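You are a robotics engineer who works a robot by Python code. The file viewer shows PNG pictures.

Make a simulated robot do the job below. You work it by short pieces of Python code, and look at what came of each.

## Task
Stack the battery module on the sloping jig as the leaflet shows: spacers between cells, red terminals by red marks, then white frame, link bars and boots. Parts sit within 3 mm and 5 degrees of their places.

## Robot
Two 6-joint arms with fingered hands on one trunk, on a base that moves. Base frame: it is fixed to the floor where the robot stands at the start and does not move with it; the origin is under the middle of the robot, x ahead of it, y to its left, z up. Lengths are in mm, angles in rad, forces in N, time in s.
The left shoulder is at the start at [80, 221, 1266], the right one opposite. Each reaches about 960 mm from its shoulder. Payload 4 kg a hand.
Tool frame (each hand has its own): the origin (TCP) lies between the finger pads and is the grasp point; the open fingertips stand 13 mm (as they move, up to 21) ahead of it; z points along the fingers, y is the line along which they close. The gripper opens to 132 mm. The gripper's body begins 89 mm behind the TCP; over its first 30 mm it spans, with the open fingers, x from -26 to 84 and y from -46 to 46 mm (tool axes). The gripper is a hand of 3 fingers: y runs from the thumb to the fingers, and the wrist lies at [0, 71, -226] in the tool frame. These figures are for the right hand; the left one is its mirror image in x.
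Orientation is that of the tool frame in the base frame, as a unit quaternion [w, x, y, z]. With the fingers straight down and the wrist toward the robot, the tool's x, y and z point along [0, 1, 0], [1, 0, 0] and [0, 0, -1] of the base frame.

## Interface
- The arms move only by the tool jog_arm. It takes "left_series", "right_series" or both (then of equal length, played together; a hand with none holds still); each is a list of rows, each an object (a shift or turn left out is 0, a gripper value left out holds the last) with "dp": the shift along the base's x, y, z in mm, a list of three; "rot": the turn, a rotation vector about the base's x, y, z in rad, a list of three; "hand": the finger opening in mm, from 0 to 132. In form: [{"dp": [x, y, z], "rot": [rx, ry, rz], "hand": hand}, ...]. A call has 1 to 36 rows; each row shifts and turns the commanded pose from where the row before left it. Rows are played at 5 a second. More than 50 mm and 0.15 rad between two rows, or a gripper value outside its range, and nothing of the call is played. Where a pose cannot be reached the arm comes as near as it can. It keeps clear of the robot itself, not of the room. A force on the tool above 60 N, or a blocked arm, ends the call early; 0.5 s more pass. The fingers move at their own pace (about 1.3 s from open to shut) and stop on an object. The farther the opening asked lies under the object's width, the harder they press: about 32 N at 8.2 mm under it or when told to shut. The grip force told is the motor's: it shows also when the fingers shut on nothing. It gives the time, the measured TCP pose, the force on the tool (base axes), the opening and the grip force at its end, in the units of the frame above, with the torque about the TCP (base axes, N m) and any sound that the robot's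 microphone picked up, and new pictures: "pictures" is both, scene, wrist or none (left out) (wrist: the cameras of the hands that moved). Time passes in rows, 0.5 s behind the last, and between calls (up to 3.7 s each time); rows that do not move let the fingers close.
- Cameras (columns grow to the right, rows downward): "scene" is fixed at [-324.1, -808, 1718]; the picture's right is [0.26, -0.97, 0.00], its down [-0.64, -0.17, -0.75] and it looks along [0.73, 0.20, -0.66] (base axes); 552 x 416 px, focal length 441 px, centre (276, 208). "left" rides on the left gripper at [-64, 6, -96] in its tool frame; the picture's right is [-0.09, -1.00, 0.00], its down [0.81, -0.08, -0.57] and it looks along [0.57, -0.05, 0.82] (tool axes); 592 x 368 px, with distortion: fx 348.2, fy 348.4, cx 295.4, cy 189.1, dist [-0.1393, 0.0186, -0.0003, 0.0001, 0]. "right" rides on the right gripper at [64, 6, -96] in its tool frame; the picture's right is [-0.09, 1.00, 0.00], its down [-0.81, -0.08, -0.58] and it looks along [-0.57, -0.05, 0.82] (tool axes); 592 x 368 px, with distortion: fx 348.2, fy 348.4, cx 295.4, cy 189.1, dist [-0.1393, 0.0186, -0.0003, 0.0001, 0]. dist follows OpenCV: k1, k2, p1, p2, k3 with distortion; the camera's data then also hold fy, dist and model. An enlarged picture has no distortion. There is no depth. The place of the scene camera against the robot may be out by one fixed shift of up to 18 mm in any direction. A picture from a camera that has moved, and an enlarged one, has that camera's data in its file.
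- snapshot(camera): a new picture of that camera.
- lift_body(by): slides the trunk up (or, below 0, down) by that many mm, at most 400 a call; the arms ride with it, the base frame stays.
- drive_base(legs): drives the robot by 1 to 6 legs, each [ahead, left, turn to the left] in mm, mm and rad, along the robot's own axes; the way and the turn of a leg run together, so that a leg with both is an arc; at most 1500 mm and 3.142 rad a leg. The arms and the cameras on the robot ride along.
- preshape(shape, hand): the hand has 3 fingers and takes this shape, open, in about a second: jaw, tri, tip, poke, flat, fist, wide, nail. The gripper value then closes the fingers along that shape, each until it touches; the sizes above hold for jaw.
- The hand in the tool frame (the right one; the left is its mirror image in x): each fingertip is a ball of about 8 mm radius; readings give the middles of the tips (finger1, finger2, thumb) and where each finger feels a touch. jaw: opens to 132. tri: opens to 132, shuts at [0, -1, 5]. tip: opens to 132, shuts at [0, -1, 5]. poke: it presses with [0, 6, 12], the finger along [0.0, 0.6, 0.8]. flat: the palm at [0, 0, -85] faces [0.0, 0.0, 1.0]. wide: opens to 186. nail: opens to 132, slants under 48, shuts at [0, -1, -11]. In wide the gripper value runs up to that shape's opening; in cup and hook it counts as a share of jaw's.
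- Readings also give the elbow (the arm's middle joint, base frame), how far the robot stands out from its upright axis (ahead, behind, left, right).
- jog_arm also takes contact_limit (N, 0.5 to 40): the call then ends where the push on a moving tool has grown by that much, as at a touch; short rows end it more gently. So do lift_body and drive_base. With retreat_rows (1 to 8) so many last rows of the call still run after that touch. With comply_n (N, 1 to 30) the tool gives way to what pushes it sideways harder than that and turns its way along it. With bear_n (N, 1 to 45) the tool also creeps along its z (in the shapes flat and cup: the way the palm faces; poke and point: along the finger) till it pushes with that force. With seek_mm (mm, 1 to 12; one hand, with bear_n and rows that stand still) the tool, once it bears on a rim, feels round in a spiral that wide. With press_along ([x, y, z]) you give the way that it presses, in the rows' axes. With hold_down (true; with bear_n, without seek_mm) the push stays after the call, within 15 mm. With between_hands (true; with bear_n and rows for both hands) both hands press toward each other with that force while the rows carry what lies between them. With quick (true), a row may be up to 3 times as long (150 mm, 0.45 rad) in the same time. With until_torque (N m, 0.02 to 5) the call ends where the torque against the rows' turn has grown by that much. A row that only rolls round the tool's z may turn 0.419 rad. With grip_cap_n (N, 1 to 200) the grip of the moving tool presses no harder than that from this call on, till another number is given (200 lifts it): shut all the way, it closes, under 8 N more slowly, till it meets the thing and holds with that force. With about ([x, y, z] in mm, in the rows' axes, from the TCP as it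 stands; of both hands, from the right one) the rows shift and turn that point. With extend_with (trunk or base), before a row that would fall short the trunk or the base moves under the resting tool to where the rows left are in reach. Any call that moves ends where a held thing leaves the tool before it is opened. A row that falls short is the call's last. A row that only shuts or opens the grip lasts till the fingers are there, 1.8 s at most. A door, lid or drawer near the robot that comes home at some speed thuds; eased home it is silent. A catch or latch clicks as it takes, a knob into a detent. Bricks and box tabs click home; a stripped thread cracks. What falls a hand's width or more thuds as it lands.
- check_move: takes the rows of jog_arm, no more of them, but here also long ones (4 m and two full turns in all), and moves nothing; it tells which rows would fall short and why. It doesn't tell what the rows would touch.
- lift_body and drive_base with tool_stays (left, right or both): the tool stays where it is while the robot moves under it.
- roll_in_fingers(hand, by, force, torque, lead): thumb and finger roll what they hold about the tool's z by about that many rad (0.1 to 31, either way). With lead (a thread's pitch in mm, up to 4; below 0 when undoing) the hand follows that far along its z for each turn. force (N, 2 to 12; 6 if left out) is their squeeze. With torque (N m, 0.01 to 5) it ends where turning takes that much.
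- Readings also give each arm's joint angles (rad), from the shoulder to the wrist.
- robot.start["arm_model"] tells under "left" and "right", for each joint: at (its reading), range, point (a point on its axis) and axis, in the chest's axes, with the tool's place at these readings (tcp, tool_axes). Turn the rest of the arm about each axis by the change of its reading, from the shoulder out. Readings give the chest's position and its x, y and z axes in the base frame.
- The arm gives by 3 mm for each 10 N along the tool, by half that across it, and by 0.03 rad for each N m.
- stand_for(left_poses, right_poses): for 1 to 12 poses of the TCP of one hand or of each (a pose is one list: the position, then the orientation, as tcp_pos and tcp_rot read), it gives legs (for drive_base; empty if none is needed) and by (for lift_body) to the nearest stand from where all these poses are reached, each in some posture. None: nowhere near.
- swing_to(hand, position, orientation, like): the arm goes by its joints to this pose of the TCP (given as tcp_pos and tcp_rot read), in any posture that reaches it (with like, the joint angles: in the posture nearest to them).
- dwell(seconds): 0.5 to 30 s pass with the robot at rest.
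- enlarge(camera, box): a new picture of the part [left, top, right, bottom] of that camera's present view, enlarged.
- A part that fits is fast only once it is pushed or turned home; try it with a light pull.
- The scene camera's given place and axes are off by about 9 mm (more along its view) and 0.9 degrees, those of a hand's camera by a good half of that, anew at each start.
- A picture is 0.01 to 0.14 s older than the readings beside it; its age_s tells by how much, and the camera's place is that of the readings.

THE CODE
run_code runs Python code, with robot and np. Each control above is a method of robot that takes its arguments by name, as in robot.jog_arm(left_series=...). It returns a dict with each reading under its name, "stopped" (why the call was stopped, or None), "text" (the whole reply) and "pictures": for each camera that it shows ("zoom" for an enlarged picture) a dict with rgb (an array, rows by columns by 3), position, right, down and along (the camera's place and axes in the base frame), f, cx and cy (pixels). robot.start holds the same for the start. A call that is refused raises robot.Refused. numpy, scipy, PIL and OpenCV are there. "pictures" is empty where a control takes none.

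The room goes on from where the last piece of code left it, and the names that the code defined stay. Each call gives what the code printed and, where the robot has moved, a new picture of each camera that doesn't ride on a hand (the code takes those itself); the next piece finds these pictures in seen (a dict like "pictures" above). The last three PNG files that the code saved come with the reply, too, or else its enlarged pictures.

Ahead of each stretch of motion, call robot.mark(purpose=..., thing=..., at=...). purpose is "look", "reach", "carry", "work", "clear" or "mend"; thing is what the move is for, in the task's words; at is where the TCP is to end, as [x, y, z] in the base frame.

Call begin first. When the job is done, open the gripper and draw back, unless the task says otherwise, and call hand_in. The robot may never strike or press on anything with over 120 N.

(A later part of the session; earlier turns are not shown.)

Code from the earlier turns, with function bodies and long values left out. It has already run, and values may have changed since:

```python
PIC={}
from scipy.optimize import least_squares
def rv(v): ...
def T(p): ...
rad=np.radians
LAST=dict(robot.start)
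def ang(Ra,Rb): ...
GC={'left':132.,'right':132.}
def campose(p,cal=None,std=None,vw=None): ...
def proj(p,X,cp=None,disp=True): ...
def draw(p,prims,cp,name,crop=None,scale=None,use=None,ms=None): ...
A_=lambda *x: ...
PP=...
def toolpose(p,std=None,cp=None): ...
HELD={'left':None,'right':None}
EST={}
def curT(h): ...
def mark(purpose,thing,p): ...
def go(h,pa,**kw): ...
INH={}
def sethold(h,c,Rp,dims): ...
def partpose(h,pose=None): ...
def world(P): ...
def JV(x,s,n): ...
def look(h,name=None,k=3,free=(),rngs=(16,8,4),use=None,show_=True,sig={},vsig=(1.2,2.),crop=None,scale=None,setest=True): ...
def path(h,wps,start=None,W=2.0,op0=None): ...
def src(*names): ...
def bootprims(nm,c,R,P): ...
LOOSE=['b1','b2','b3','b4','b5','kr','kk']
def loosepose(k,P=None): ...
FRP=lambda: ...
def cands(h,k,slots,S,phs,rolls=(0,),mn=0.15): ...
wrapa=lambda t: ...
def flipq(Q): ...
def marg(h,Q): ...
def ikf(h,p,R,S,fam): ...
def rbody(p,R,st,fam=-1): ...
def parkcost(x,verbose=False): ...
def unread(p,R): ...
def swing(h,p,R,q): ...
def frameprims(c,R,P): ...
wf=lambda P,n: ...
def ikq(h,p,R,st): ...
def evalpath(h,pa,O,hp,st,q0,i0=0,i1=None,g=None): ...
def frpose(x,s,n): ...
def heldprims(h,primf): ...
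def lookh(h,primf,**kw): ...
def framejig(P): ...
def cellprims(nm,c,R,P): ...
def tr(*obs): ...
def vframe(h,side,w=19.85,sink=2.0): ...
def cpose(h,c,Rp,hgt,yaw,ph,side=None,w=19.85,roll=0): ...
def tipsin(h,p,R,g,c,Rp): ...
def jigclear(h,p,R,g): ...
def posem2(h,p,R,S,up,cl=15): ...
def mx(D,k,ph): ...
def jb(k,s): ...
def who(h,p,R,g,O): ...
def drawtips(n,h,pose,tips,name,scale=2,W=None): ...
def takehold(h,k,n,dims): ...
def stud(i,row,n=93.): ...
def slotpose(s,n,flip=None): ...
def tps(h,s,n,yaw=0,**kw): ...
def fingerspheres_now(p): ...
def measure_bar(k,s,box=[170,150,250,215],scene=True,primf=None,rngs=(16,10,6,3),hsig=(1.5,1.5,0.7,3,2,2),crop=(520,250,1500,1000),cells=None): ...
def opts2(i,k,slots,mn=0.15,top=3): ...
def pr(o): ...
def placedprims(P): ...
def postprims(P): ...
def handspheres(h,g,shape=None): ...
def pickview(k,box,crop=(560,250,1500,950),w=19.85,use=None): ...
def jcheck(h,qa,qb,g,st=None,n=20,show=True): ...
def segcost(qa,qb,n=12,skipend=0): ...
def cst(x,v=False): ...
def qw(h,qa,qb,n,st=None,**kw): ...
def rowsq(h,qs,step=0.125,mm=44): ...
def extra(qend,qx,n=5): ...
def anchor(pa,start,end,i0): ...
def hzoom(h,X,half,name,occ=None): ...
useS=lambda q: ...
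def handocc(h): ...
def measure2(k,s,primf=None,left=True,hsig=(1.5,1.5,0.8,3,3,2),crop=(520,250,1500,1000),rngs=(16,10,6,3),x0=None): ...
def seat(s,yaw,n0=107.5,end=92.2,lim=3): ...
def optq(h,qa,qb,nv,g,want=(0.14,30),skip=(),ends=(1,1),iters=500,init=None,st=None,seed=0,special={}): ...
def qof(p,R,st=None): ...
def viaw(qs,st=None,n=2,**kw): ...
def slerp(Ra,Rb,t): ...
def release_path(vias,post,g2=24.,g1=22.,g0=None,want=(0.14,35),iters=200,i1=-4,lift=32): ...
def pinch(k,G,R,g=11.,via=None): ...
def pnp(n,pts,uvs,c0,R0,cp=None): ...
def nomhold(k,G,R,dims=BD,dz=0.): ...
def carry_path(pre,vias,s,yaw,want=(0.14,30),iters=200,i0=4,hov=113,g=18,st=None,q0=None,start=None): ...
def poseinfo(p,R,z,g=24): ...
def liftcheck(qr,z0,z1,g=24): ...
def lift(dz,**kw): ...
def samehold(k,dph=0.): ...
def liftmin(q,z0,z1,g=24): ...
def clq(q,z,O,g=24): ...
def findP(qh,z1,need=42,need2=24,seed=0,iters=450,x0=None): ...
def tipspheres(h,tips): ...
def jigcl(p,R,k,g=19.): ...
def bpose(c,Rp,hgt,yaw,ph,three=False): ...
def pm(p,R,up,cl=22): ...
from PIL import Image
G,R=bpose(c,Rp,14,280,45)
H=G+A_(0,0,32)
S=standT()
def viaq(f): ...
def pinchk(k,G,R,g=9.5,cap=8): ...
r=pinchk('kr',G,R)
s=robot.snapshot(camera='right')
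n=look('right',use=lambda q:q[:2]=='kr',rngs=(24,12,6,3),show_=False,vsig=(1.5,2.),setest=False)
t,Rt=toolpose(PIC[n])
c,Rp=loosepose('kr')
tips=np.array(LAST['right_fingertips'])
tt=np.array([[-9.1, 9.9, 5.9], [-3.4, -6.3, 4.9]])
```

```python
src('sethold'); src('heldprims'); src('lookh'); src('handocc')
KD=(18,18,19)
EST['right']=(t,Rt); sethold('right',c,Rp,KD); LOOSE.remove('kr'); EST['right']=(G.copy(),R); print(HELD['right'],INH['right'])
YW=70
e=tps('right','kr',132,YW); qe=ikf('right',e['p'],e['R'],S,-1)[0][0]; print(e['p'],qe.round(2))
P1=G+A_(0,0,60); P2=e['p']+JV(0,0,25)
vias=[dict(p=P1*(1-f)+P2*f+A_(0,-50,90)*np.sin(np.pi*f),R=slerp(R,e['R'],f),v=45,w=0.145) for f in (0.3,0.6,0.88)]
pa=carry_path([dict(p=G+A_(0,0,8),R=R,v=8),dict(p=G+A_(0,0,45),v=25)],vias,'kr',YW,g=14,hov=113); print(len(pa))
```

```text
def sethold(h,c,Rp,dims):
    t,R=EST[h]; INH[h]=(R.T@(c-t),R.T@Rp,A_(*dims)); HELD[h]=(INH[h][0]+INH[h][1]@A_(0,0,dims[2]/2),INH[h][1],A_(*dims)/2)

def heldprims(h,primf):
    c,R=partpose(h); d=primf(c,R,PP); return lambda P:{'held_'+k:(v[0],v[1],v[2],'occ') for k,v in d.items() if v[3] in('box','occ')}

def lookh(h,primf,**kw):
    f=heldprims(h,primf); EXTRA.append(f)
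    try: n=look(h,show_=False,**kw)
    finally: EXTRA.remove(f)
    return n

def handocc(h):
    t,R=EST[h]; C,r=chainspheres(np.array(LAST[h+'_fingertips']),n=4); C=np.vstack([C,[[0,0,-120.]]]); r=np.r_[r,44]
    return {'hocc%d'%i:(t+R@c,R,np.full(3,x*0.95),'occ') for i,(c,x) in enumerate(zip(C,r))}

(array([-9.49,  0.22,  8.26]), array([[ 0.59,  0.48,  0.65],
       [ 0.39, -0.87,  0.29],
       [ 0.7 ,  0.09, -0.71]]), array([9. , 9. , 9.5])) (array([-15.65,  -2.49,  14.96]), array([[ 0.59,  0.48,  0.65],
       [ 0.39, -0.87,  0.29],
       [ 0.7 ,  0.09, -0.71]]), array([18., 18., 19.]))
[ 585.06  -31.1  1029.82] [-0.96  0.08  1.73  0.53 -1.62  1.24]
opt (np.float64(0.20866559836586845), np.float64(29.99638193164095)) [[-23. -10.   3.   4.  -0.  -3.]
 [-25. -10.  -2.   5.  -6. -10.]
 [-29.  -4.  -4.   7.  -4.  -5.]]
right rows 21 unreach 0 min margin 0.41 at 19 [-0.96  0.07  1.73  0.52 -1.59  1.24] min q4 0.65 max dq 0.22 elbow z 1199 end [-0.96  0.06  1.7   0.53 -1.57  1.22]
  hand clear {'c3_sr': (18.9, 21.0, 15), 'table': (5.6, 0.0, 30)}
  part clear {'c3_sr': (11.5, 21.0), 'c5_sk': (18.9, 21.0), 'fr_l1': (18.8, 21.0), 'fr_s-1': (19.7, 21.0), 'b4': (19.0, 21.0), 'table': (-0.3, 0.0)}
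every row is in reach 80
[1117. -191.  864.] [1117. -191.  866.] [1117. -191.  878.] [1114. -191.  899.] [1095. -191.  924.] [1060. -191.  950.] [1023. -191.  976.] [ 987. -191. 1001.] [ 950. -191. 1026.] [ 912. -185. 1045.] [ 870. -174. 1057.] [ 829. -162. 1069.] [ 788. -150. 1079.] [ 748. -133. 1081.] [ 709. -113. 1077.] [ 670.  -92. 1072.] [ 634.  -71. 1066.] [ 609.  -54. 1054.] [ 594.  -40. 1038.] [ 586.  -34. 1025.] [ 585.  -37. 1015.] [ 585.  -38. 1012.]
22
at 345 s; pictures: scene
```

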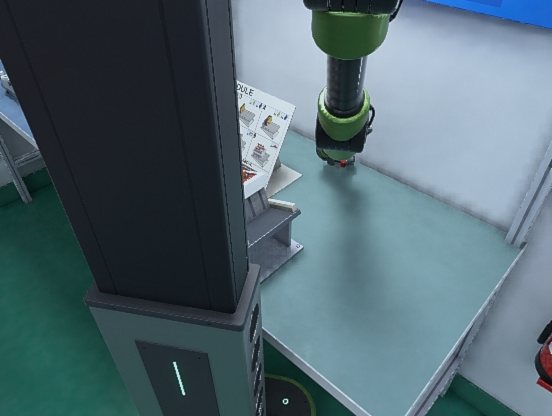

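```python
mark('carry','red boot',tps('right','kr',93,YW)['p'])
r=go('right',pa); print(r['stopped'],r['right_fingertips'],r.get('right_touch'))
if not r['stopped']: n=measure2('kr','kr',crop=(520,250,1500,1000))
```

```text
t 349.4 stopped None
  right at [ 585.3  -39.9 1012.1] err [ 0.2 -2.   0.1] [-0.03 -0.   -0.13] F [-0.7 -0.   0.5] M [-0.   -0.04  0.04] open 9.4 grip 5.4 q [-0.96  0.05  1.72  0.52 -1.57  1.23]
  > right_touch: [-, [-8.5, 9.2, 5.2], [-3.0, -7.1, 5.5]]
None [[12.1, 8.2, 3.6], [-12.3, 14.4, 5.1], [0.6, -12.8, 4.1]] [None, [-8.5, 9.2, 5.2], [-3.0, -7.1, 5.5]]
r98 73 med 0.58 [-1.01  0.47  0.   -0.75 -0.52  0.44]
{}
r98 tool seen [ 584.5  -39.  1014.8] vs est [-0.7  0.1  2.7] [-0.17 -0.07 -0.18]
lz99 135 med 0.33 [-0.32  0.69  0.75 -1.01  0.11  0.37]
{}
fit [(13, 0.6)] [-0.61  1.03 -0.31 -3.56  2.76 -0.  ]
OFF slot: x -1.27 s 3.07 height 21.86 rot [-3.98 -2.39  0.  ]
at 349 s; pictures: scene, r98.png, lz99.png
```

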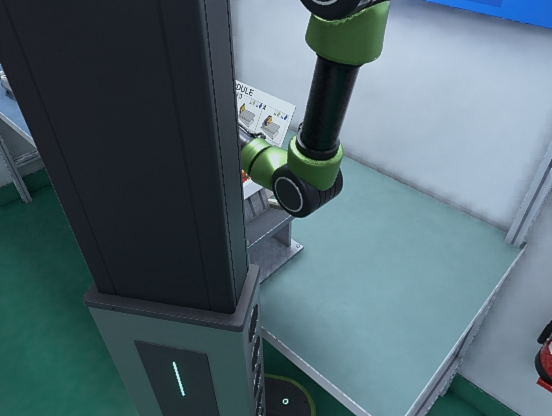

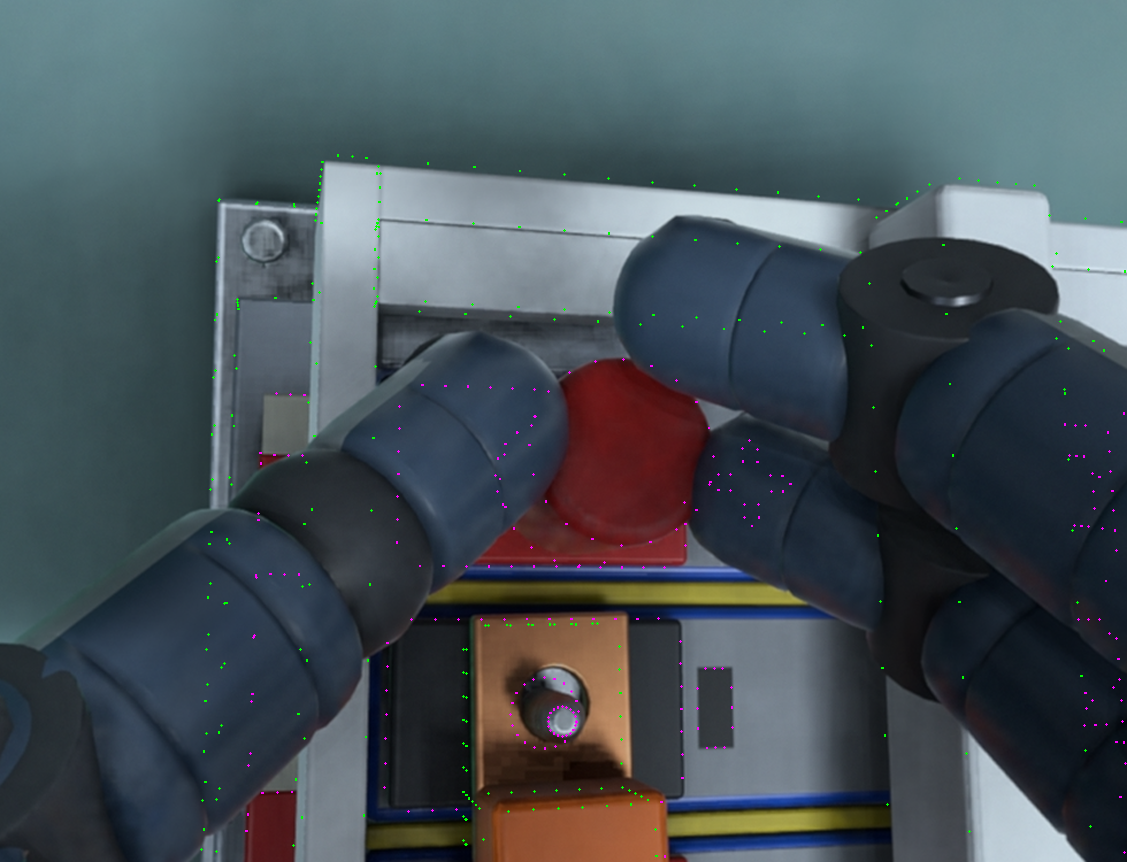

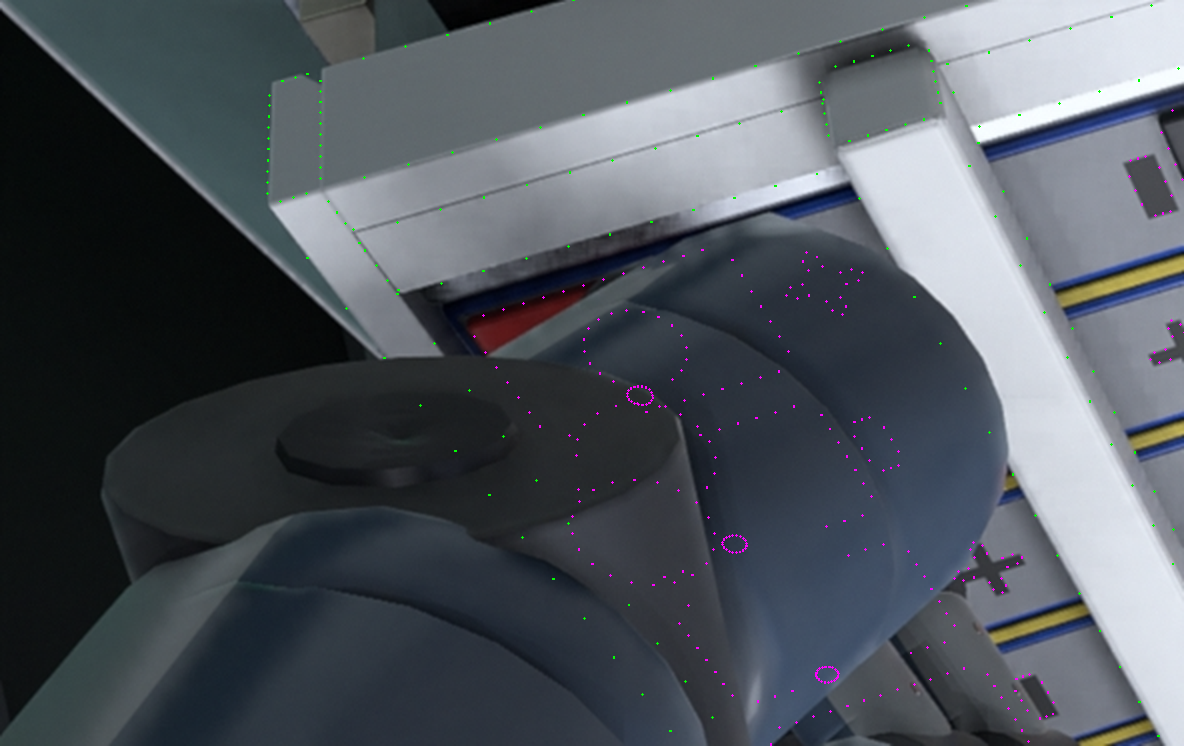

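```python
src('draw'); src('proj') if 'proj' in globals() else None
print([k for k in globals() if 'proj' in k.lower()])
from PIL import ImageDraw
def bootview(name,k,crop,sc=3,gain=1.0,extra=[]):
    p=PIC[name]; im=np.asarray(p['rgb']).astype(float)
    im=im[crop[1]:crop[3],crop[0]:crop[2]]; im=255*(np.clip(im*gain/255,0,1))**0.6
    I=Image.fromarray(im.astype(np.uint8)).resize(((crop[2]-crop[0])*sc,(crop[3]-crop[1])*sc),Image.BICUBIC); return I
bootview(n,'kr',(900,500,1200,780),4,1.3).save('bv.png')
```

```text
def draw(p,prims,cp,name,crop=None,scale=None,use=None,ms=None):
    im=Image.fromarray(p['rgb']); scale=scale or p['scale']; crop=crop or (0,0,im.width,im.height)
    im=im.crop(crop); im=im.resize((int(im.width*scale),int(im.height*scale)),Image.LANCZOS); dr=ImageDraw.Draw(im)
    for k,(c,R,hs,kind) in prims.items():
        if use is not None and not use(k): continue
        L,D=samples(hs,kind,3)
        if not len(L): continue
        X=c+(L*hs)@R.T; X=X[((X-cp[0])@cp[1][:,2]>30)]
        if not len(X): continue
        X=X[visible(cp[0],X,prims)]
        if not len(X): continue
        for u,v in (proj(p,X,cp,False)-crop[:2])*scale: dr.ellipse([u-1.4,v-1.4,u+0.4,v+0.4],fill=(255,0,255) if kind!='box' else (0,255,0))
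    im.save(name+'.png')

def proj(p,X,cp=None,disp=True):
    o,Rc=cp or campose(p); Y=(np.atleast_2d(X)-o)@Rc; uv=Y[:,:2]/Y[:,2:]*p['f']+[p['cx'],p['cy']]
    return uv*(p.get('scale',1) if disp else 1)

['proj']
at 349 s; pictures: bv.png
```

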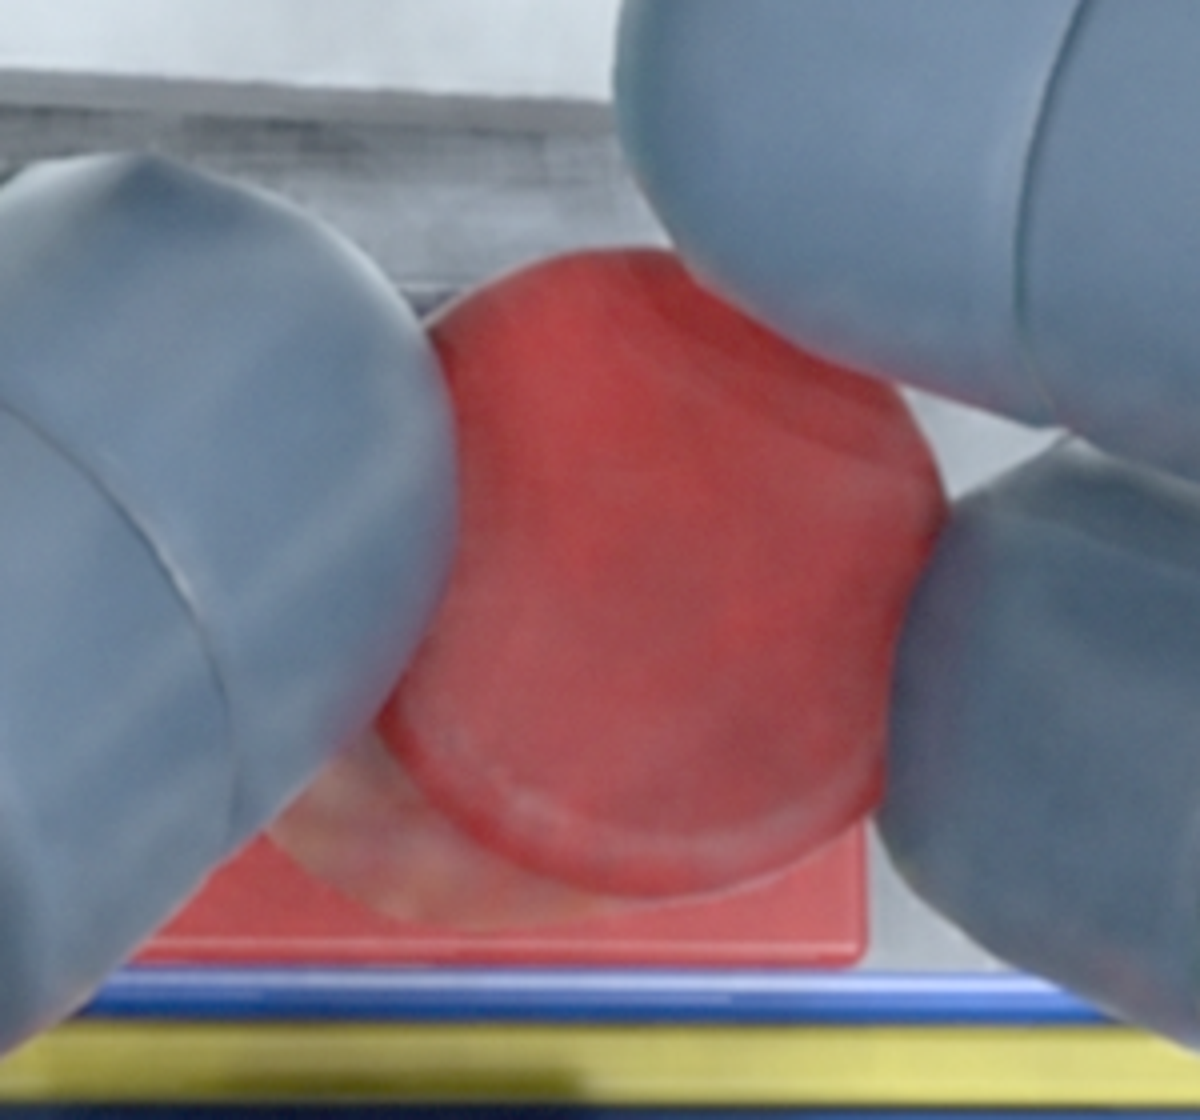

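```python
bootview('r97','kr',(900,500,1200,780),4,1.3).save('bv0.png')
def rimfit(name,top,bot,c0,R0,sig=(2,2,0.7,8,8),ht=18.3,hb=0.3,rad_=9.08):
    p=PIC[name]; cp=campose(p); th=np.linspace(0,2*np.pi,720); piv=c0+R0@A_(0,0,15)
    def pose(x): R=R0@rv(rad(A_(x[3],x[4],0))); return piv+R0@x[:3]-R@A_(0,0,15),R
    def circ(x,h): c,R=pose(x); return proj(p,c+np.c_[rad_*np.cos(th),rad_*np.sin(th),np.full(720,h)]@R.T,cp,False)
    def sd(P,C):
        m=C.mean(0); i=np.linalg.norm(P[:,None]-C[None],axis=2).argmin(1); return np.linalg.norm(P-m,axis=1)-np.linalg.norm(C[i]-m,axis=1)
    def res(x): return np.r_[sd(top,circ(x,ht))/0.6,sd(bot,circ(x,hb))/0.6,x/np.array(sig)]
    s=least_squares(res,np.zeros(5),diff_step=None,x_scale=1,method='trf',jac=lambda x:np.array([(res(x+0.05*e)-res(x-0.05*e))/0.1 for e in np.eye(5)]).T)
    print(s.x.round(2),(s.fun[:-5]*0.6).round(1)); return pose(s.x),circ(s.x,ht),circ(s.x,hb)
top=np.array([(430,325),(500,278),(560,255),(620,247),(670,252),(905,392),(930,440),(945,500),(880,800),(820,845),(740,882),(660,898),(590,888),(520,858),(460,810),(415,765),(380,715)])/4+[900,500]-0.4
bot=np.array([(268,833),(320,878),(380,912),(440,928),(500,930),(560,920)])/4+[900,500]-0.4
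t9,R9=toolpose(PIC[n]); cN=t9+R9@(Rt.T@(c-t)); RN=R9@Rt.T@Rp
(cb,Rb),C1,C2=rimfit(n,top,bot,cN,RN)
I=bootview(n,'kr',(900,500,1200,780),4,1.3); d=ImageDraw.Draw(I)
for C,col in((C1,(0,255,0)),(C2,(255,255,0))):
    for u,v in (C[::15]+0.4-[900,500])*4: d.ellipse([u-2,v-2,u+2,v+2],fill=col)
I.save('bv.png')
cs,Rs=slotpose('kr',93.); print('off',((cb-cs)@Rs).round(2),'axis',np.degrees(Rs.T@Rb[:,2]).round(1)[:2])
print('tips in boot',((np.array(LAST['right_fingertips'])@R9.T+t9-cb)@Rb).round(1))
```

```text
[ 0.09  1.31 -0.36  1.55  1.57] [ 0.8  0.1  0.1 -0.2 -1.   0.9  0.5 -1.1  0.2 -0.8 -0.4  1.1  1.   0.2 -1.1 -0.7 -0.1  0.3 -0.2  0.  -0.1 -0.2  0.2]
off [-2.27 -1.83 21.79] axis [2.  1.1]
tips in boot [[ 12.1   2.   29.7]
 [  1.6 -15.3  14.8]
 [ -2.2  14.5  15.2]]
at 349 s; pictures: bv0.png, bv.png
```

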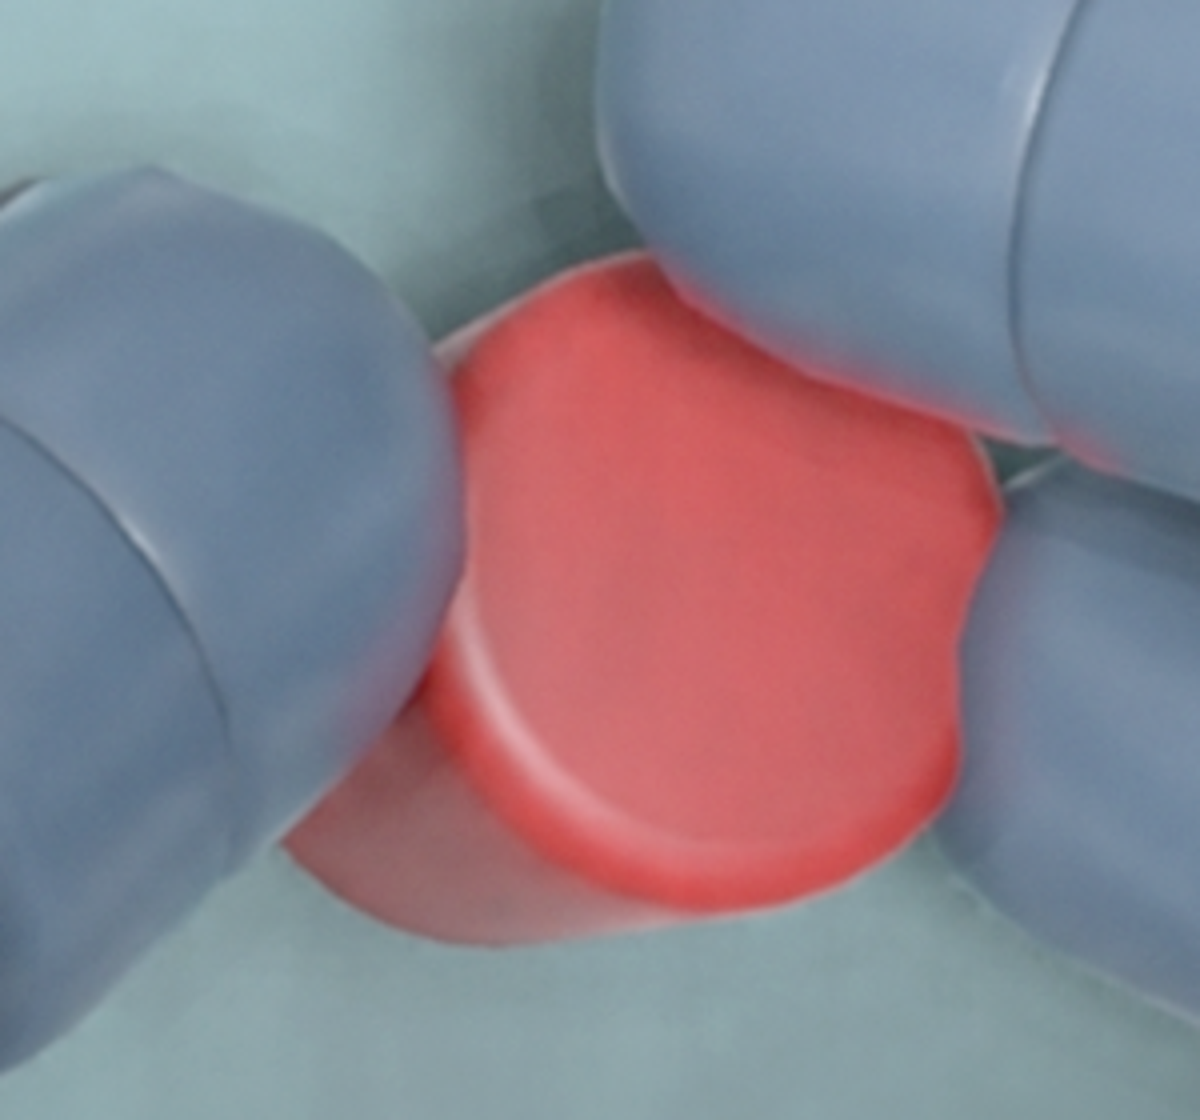

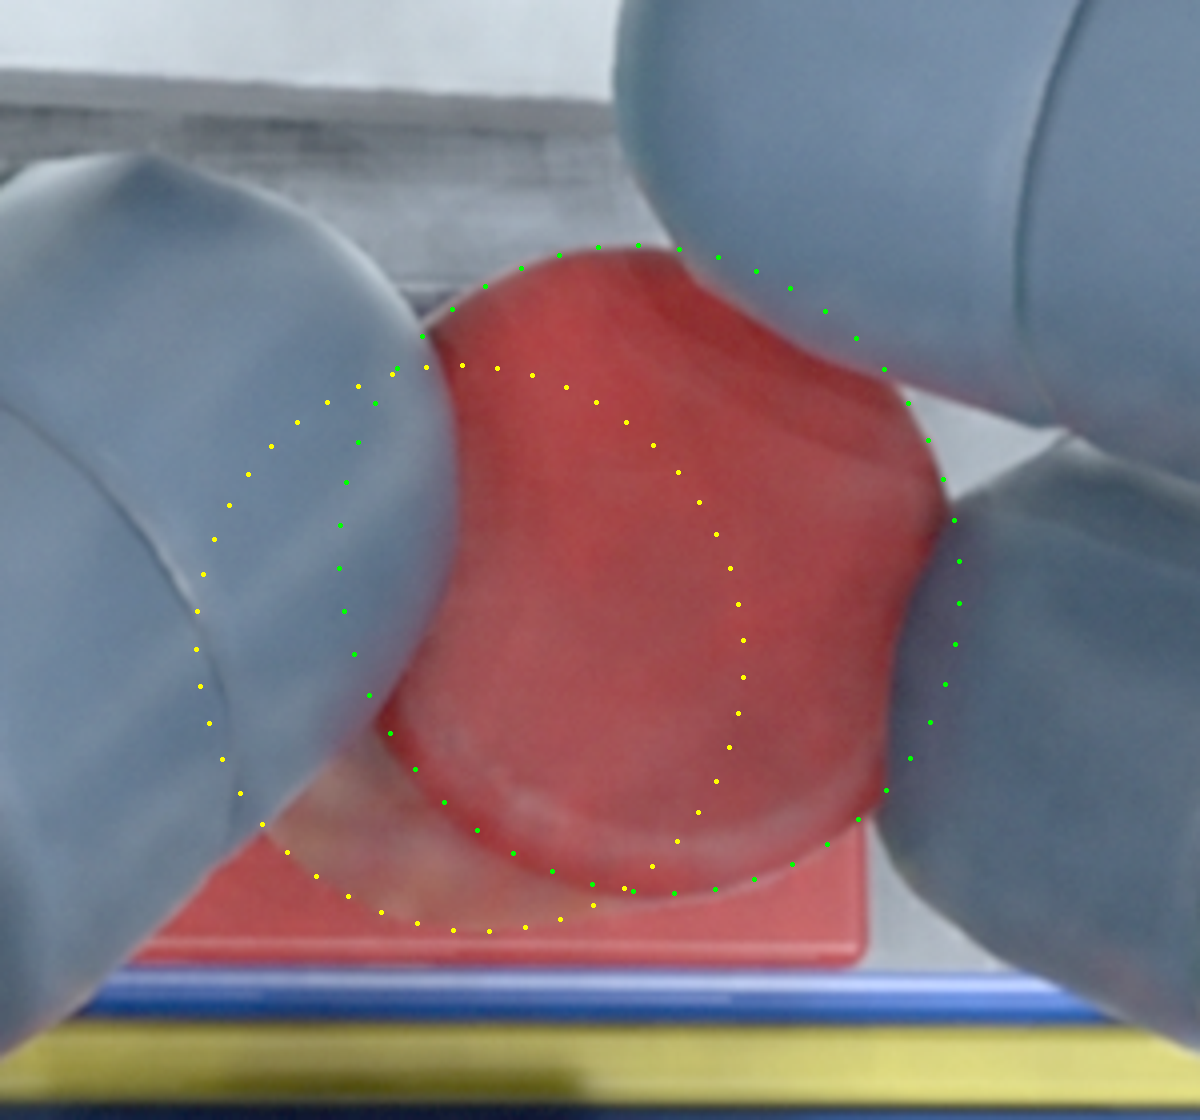

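```python
EST['right']=(t9,R9); sethold('right',cb,Rb,KD)
e=tps('right','kr',93,YW); print(np.degrees(ang(e['R'],R9)), jigcl(e['p'],e['R'],'kr',12), jigcl(e['p'],e['R'],'kr',20))
mark('carry','red boot',e['p'])
r=seat('kr',YW,n0=108,end=92.0,lim=3)
print(r['stopped'],r.get('right_touch'),T(r['right_ft_force']))
cc_,RR_=partpose('right'); print(((cc_-cs)@Rs).round(2))
n2=lookh('right',lambda c,R,P:bootprims('kr',c,R,P),use=lambda q:q[0]=='c' and '_' in q and q.split('_')[1][0] in 'wgu',rngs=(24,12,6,3))
cc_,RR_=partpose('right'); print(((cc_-cs)@Rs).round(2))
draw(PIC[n2],{**world(PP),**bootprims('kr',cc_,RR_,PP)},campose(PIC[n2]),n2,(520,250,1500,1000),1.15)
bootview(n2,'kr',(900,500,1200,780),4,1.3).save('bv.png')
```

```text
2.290899264616122 3.491744268057646 1.3275373851291903
right rows 8 unreach 0 min margin 0.43 at 0 [-0.96  0.06  1.72  0.52 -1.58  1.23] min q4 1.69 max dq 0.01 elbow z 1202 end [-0.97  0.03  1.69  0.5  -1.52  1.18]
t 351.5 stopped stopped in row 8 (right hand): the force on the tool changed by as much as was asked; the commanded pose now lies on the row's line, as far along as the tool got
  right at [587.8 -42.4 995.2] err [1.8 3.5 2.3] [0.33 0.48 0.19] F [-1.  0.  0.] M [ 0.01  0.05 -0.04] open 9.9 grip 1.9 q [-0.97  0.03  1.7   0.5  -1.52  1.18]
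  > right_touch: [-, [-10.1, 8.3, 6.0], [-2.8, -8.3, 5.8]]
[[12.1, 11.5, 3.7], [-12.0, 12.8, 4.9], [0.0, -14.2, 4.0]]
stopped in row 8 (right hand): the force on the tool changed by as much as was asked; the commanded pose now lies on the row's line, as far along as the tool got [None, [-10.1, 8.3, 6.0], [-2.8, -8.3, 5.8]] [-1.03  0.03  0.  ]
[1.64 2.58 2.37]
r100 56 med 0.80 [ 0.11 -1.13 -0.47 -0.09 -0.3   0.17]
{}
r100 tool seen [586.5 -42.5 997.3] vs est [-1.3 -0.1  2. ] [-0.14 -0.11 -0.02]
[0.38 1.67 4.23]
at 351 s; pictures: scene, r100.png, bv.png
```

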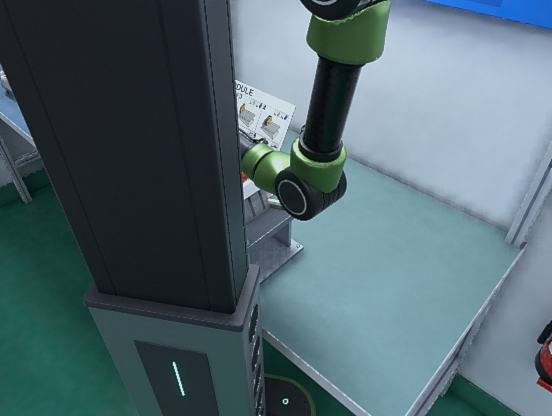

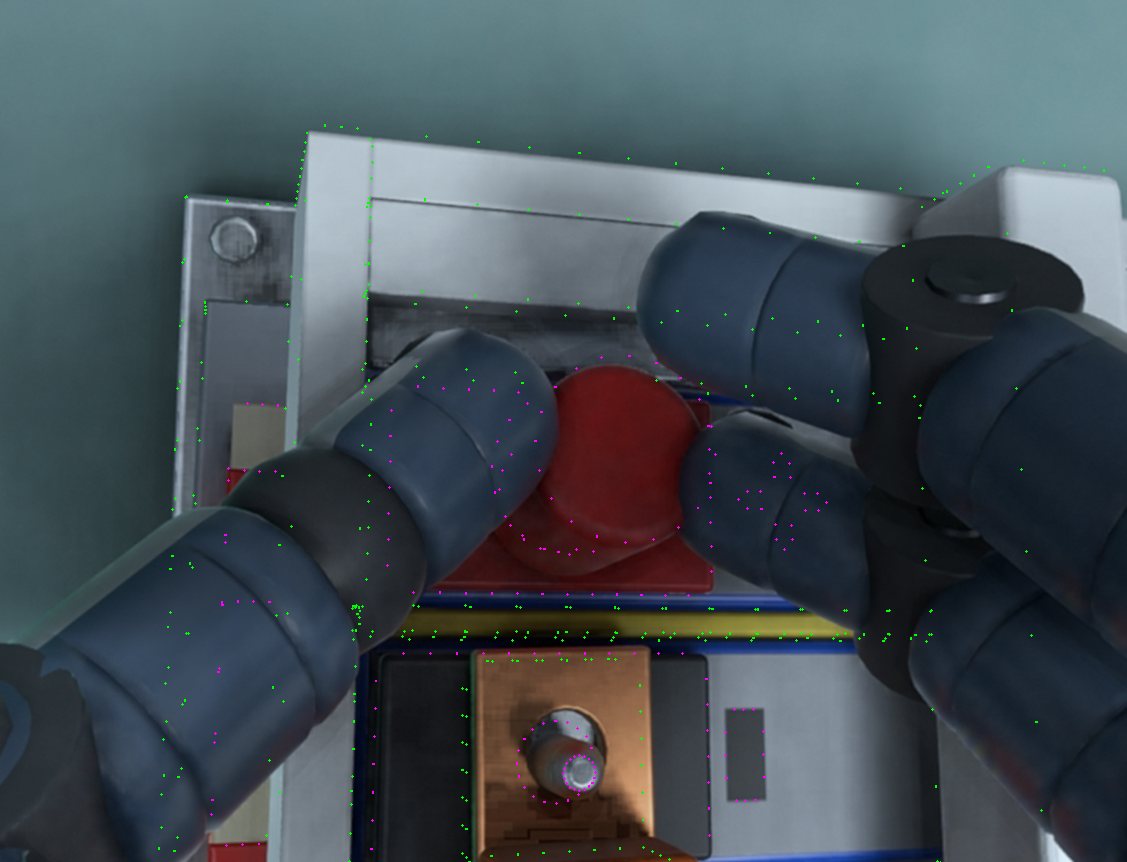

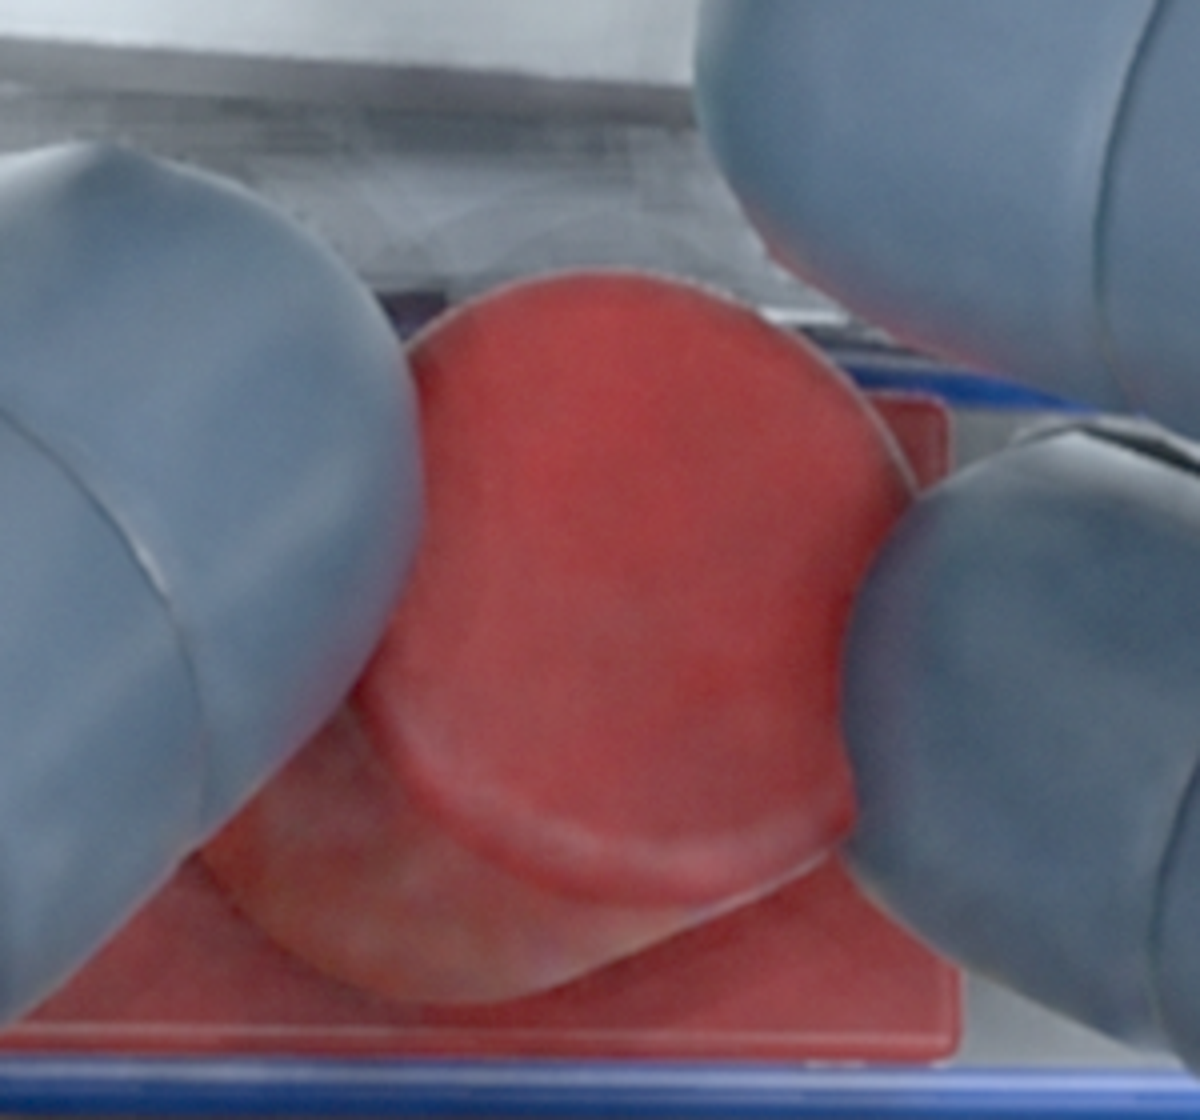

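```python
top=np.array([(410,348),(470,305),(540,277),(610,270),(690,282),(760,315),(830,368),(880,425),(915,488),(855,825),(780,875),(720,900),(650,910),(580,898),(510,868),(450,820),(400,765),(358,695)])/4+[900,500]-0.4
bot=np.array([(197,855),(240,905),(300,955),(370,990),(440,1002),(500,998)])/4+[900,500]-0.4
tA,RA=toolpose(PIC[n2]); 
(cb2,Rb2),C1,C2=rimfit(n2,top,bot,cc_,RR_,sig=(2,2,1.5,12,12))
I=bootview(n2,'kr',(900,500,1200,780),4,1.3); d=ImageDraw.Draw(I)
for C,col in((C1,(0,255,0)),(C2,(255,255,0))):
    for u,v in (C[::15]+0.4-[900,500])*4: d.ellipse([u-2,v-2,u+2,v+2],fill=col)
th=np.linspace(0,2*np.pi,40)
for h_,r_,col in((0,9.08,(0,255,255)),(18.3,9.08,(255,0,255))):
    for u,v in (proj(PIC[n2],cs+np.c_[r_*np.cos(th),r_*np.sin(th),np.full(40,h_)]@Rs.T,campose(PIC[n2]),False)+0.4-[900,500])*4: d.ellipse([u-2,v-2,u+2,v+2],fill=col)
I.save('bv.png')
print('off',((cb2-cs)@Rs).round(2),'axis',np.degrees(Rs.T@Rb2[:,2]).round(1)[:2])
print('tips in boot',((np.array(LAST['right_fingertips'])@RA.T+tA-cb2)@Rb2).round(1))
print('tips in slot',((np.array(LAST['right_fingertips'])@RA.T+tA-cs)@Rs).round(1))
print(r['text'][:1200])
print('cmd',((curT('right')[0]-tA)@Rs).round(2))
```

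```text
[-0.91  0.25 -0.24  0.72  6.57] [ 0.3 -0.1  0.2  0.1  0.3 -0.4 -0.4  0.2  0.6 -0.5 -1.1  0.   1.1  0.9  0.6 -0.6 -0.6 -0.3  0.8 -0.4 -0.5  0.   0.1  0.4]
off [-0.92 -0.66  4.09] axis [3.2 5.7]
tips in boot [[ 12.5  -0.8  32.5]
 [  1.9 -14.1  15.2]
 [ -2.2  15.2  14.2]]
tips in slot [[  5.8  14.   35. ]
 [ 13.8  -2.1  18.7]
 [-15.2   3.9  18.7]]
time_s: 351.5
left_tcp_pos: [756.5, -138.8, 1224.6]
left_tcp_rot: [-0.176, -0.406, 0.83, -0.341]
left_ft_force: [0.3, -0.2, 0.3]
left_moment: [0.0, -0.01, 0.0]
left_opening: 116.4
left_gripper_force: 0.1
left_shape: jaw
left_fingertips: [[-12.1, 65.0, 5.9], [11.5, 65.5, 5.9], [-0.1, -67.4, 3.9]]
left_joint angles: [0.581, 0.555, 0.0, 1.361, 1.346, -1.766, 2.505]
left_elbow: [434.5, -153.0, 1274.8]
right_tcp_pos: [502.0, -309.5, 995.2]
right_tcp_rot: [-0.007, 0.765, 0.601, 0.232]
right_ft_force: [-0.9, 0.5, 0.0]
right_moment: [0.03, 0.04, -0.04]
right_opening: 9.9
right_gripper_force: 1.9
right_shape: tip
right_fingertips: [[12.1, 11.5, 3.7], [-12.0, 12.8, 4.9], [0.0, -14.2, 4.0]]
right_touch: [-, [-10.1, 8.3, 6.0], [-2.8, -8.3, 5.8]]
right_joint angles: [-0.967, 0.03, 0.0, 1.695, 0.504, -1.52, 1.178]
right_elbow: [313.1, -690.2, 1202.5]
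right joints allow a turn about the tool's z of: [1.571, -4.538]
trunk travel left (down, up): [-829.0, 11.0]
robot x, y, heading: [193.5, -521.8, 0.079]
stands out: [661.0, 290.0, 594.0, 318.0]
chest position: [195.9, -519.3, 1576.0]
chest axes: [[0.9969, 0.0788, -0.0021], [-0.0788, 0.9969, -0.0015], [0.002, 0.0017, 1.0]]
stopped in row 8 (right ha
cmd [0. 0. 0.]
at 351 s; pictures: bv.png
```

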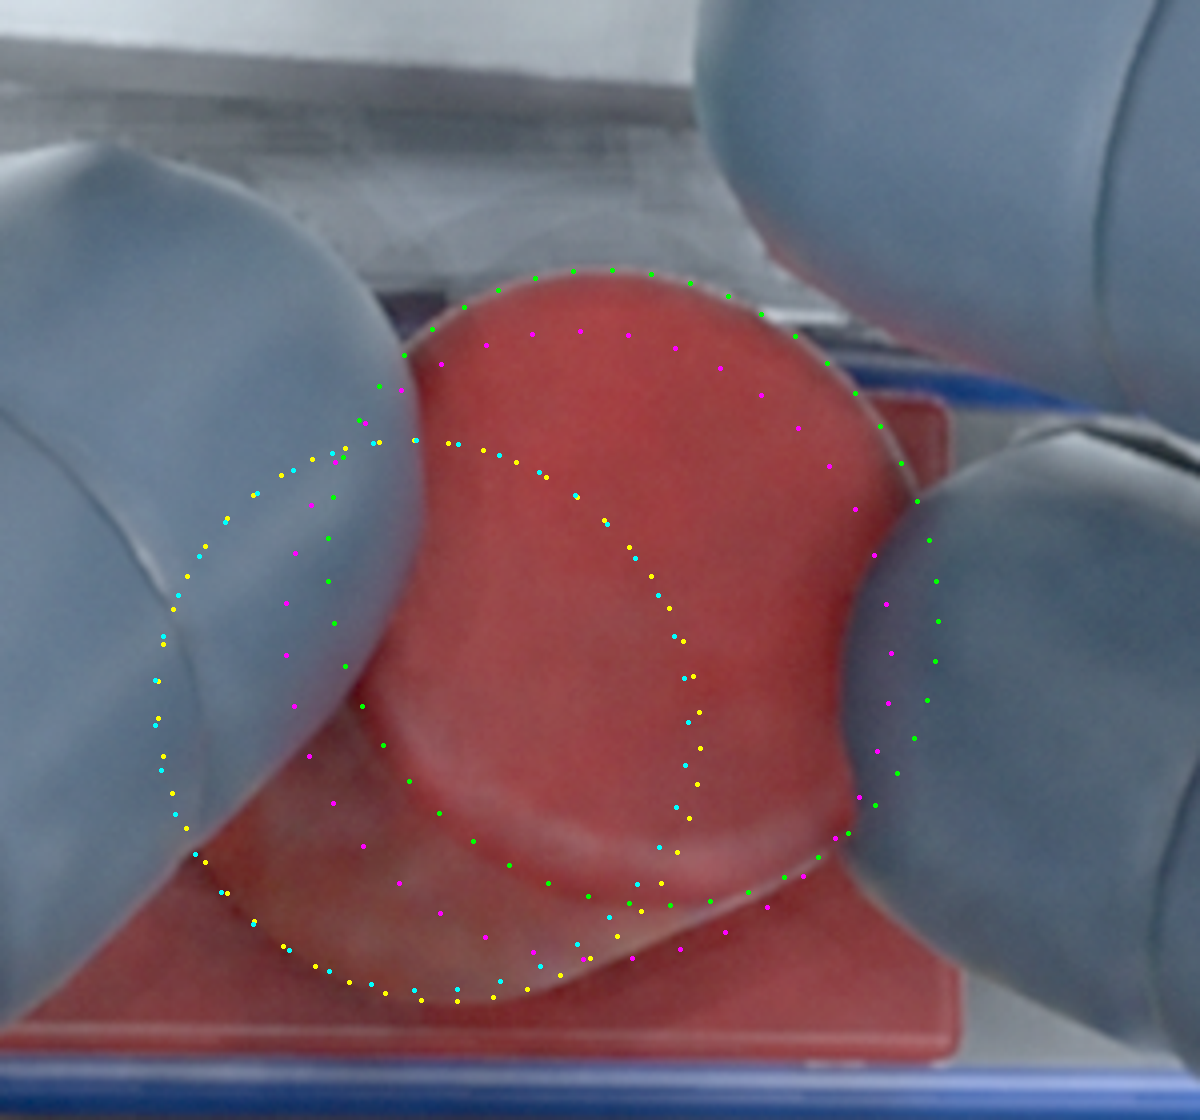

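```python
EST['right']=(tA,RA); sethold('right',cb2,Rb2,KD)
pa=[(tA,RA,GC['right'])]+[(tA+Rs@A_(*d),RA,6.3) for d in((0,-0.6,-0.3),(0,-1.1,-1.5),(0,-1.2,-3.0),(0,-1.2,-4.2),(0,-1.2,-5.2))]
mark('work','red boot',pa[-1][0])
r=go('right',pa,contact_limit=6,grip_cap_n=8); print(r['stopped'],r['right_fingertips'],r.get('right_touch'),(T(r['right_ft_force'])@Rs).round(1))
print(r['text'][-500:])
n3=lookh('right',lambda c,R,P:bootprims('kr',c,R,P),use=lambda q:q[0]=='c' and '_' in q and q.split('_')[1][0] in 'wgu',rngs=(24,12,6,3))
def showboot(nn,slot,fits=(),crop=(900,500,1200,780),gain=1.3,name='bv.png',sc=4):
    cs,Rs=slotpose(slot,93.); I=bootview(nn,slot,crop,sc,gain); d=ImageDraw.Draw(I); th=np.linspace(0,2*np.pi,40)
    for C,col in zip(fits,((0,255,0),(255,255,0))):
        for u,v in (C[::15]+0.4-crop[:2])*sc: d.ellipse([u-2,v-2,u+2,v+2],fill=col)
    for h_,r_,col in((0,9.08,(0,255,255)),(18.3,9.08,(255,0,255))):
        for u,v in (proj(PIC[nn],cs+np.c_[r_*np.cos(th),r_*np.sin(th),np.full(40,h_)]@Rs.T,campose(PIC[nn]),False)+0.4-crop[:2])*sc: d.ellipse([u-2,v-2,u+2,v+2],fill=col)
    I.save(name)
showboot(n3,'kr'); tB,RB=toolpose(PIC[n3]); print('tips in slot',((np.array(LAST['right_fingertips'])@RB.T+tB-cs)@Rs).round(1))
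```

```text
t 353.1 stopped None
  right at [587.6 -45.2 994.4] err [1.1 0.3 1.6] [ 0.21 -0.06  0.07] F [-1.8  2.1  4.2] M [-0.01  0.   -0.01] open 8.9 grip 8.1 q [-0.97  0.02  1.7   0.5  -1.51  1.18]
  > right_touch: [-, [-9.2, 10.0, 5.8], [-2.4, -6.9, 5.2]]
None [[11.8, 6.7, 2.8], [-12.0, 12.8, 4.9], [0.4, -11.6, 3.2]] [None, [-9.2, 10.0, 5.8], [-2.4, -6.9, 5.2]] [-1.8  0.5  4.7]
, -11.6, 3.2]]
right_touch: [-, [-9.2, 10.0, 5.8], [-2.4, -6.9, 5.2]]
right_joint angles: [-0.969, 0.019, 0.0, 1.7, 0.504, -1.513, 1.175]
right_elbow: [312.5, -694.6, 1201.8]
right joints allow a turn about the tool's z of: [1.571, -4.538]
trunk travel left (down, up): [-829.0, 11.0]
robot x, y, heading: [193.5, -521.8, 0.079]
stands out: [661.0, 290.0, 594.0, 318.0]
chest position: [194.5, -519.1, 1575.8]
chest axes: [[0.9969, 0.0789, -0.0017], [-0.0789, 0.9969, -0.0018], [0.0016, 0.0019, 1.0]]
r101 61 med 0.89 [-0.68 -0.6  -0.77 -0.55 -0.35  0.38]
{}
r101 tool seen [585.1 -45.1 995.8] vs est [-2.1  0.3  2. ] [0.17 0.03 0.05]
tips in slot [[ -0.2  10.9  31.6]
 [ 12.4  -3.9  16.5]
 [-14.4   1.9  18.1]]
at 353 s; pictures: scene, bv.png
```

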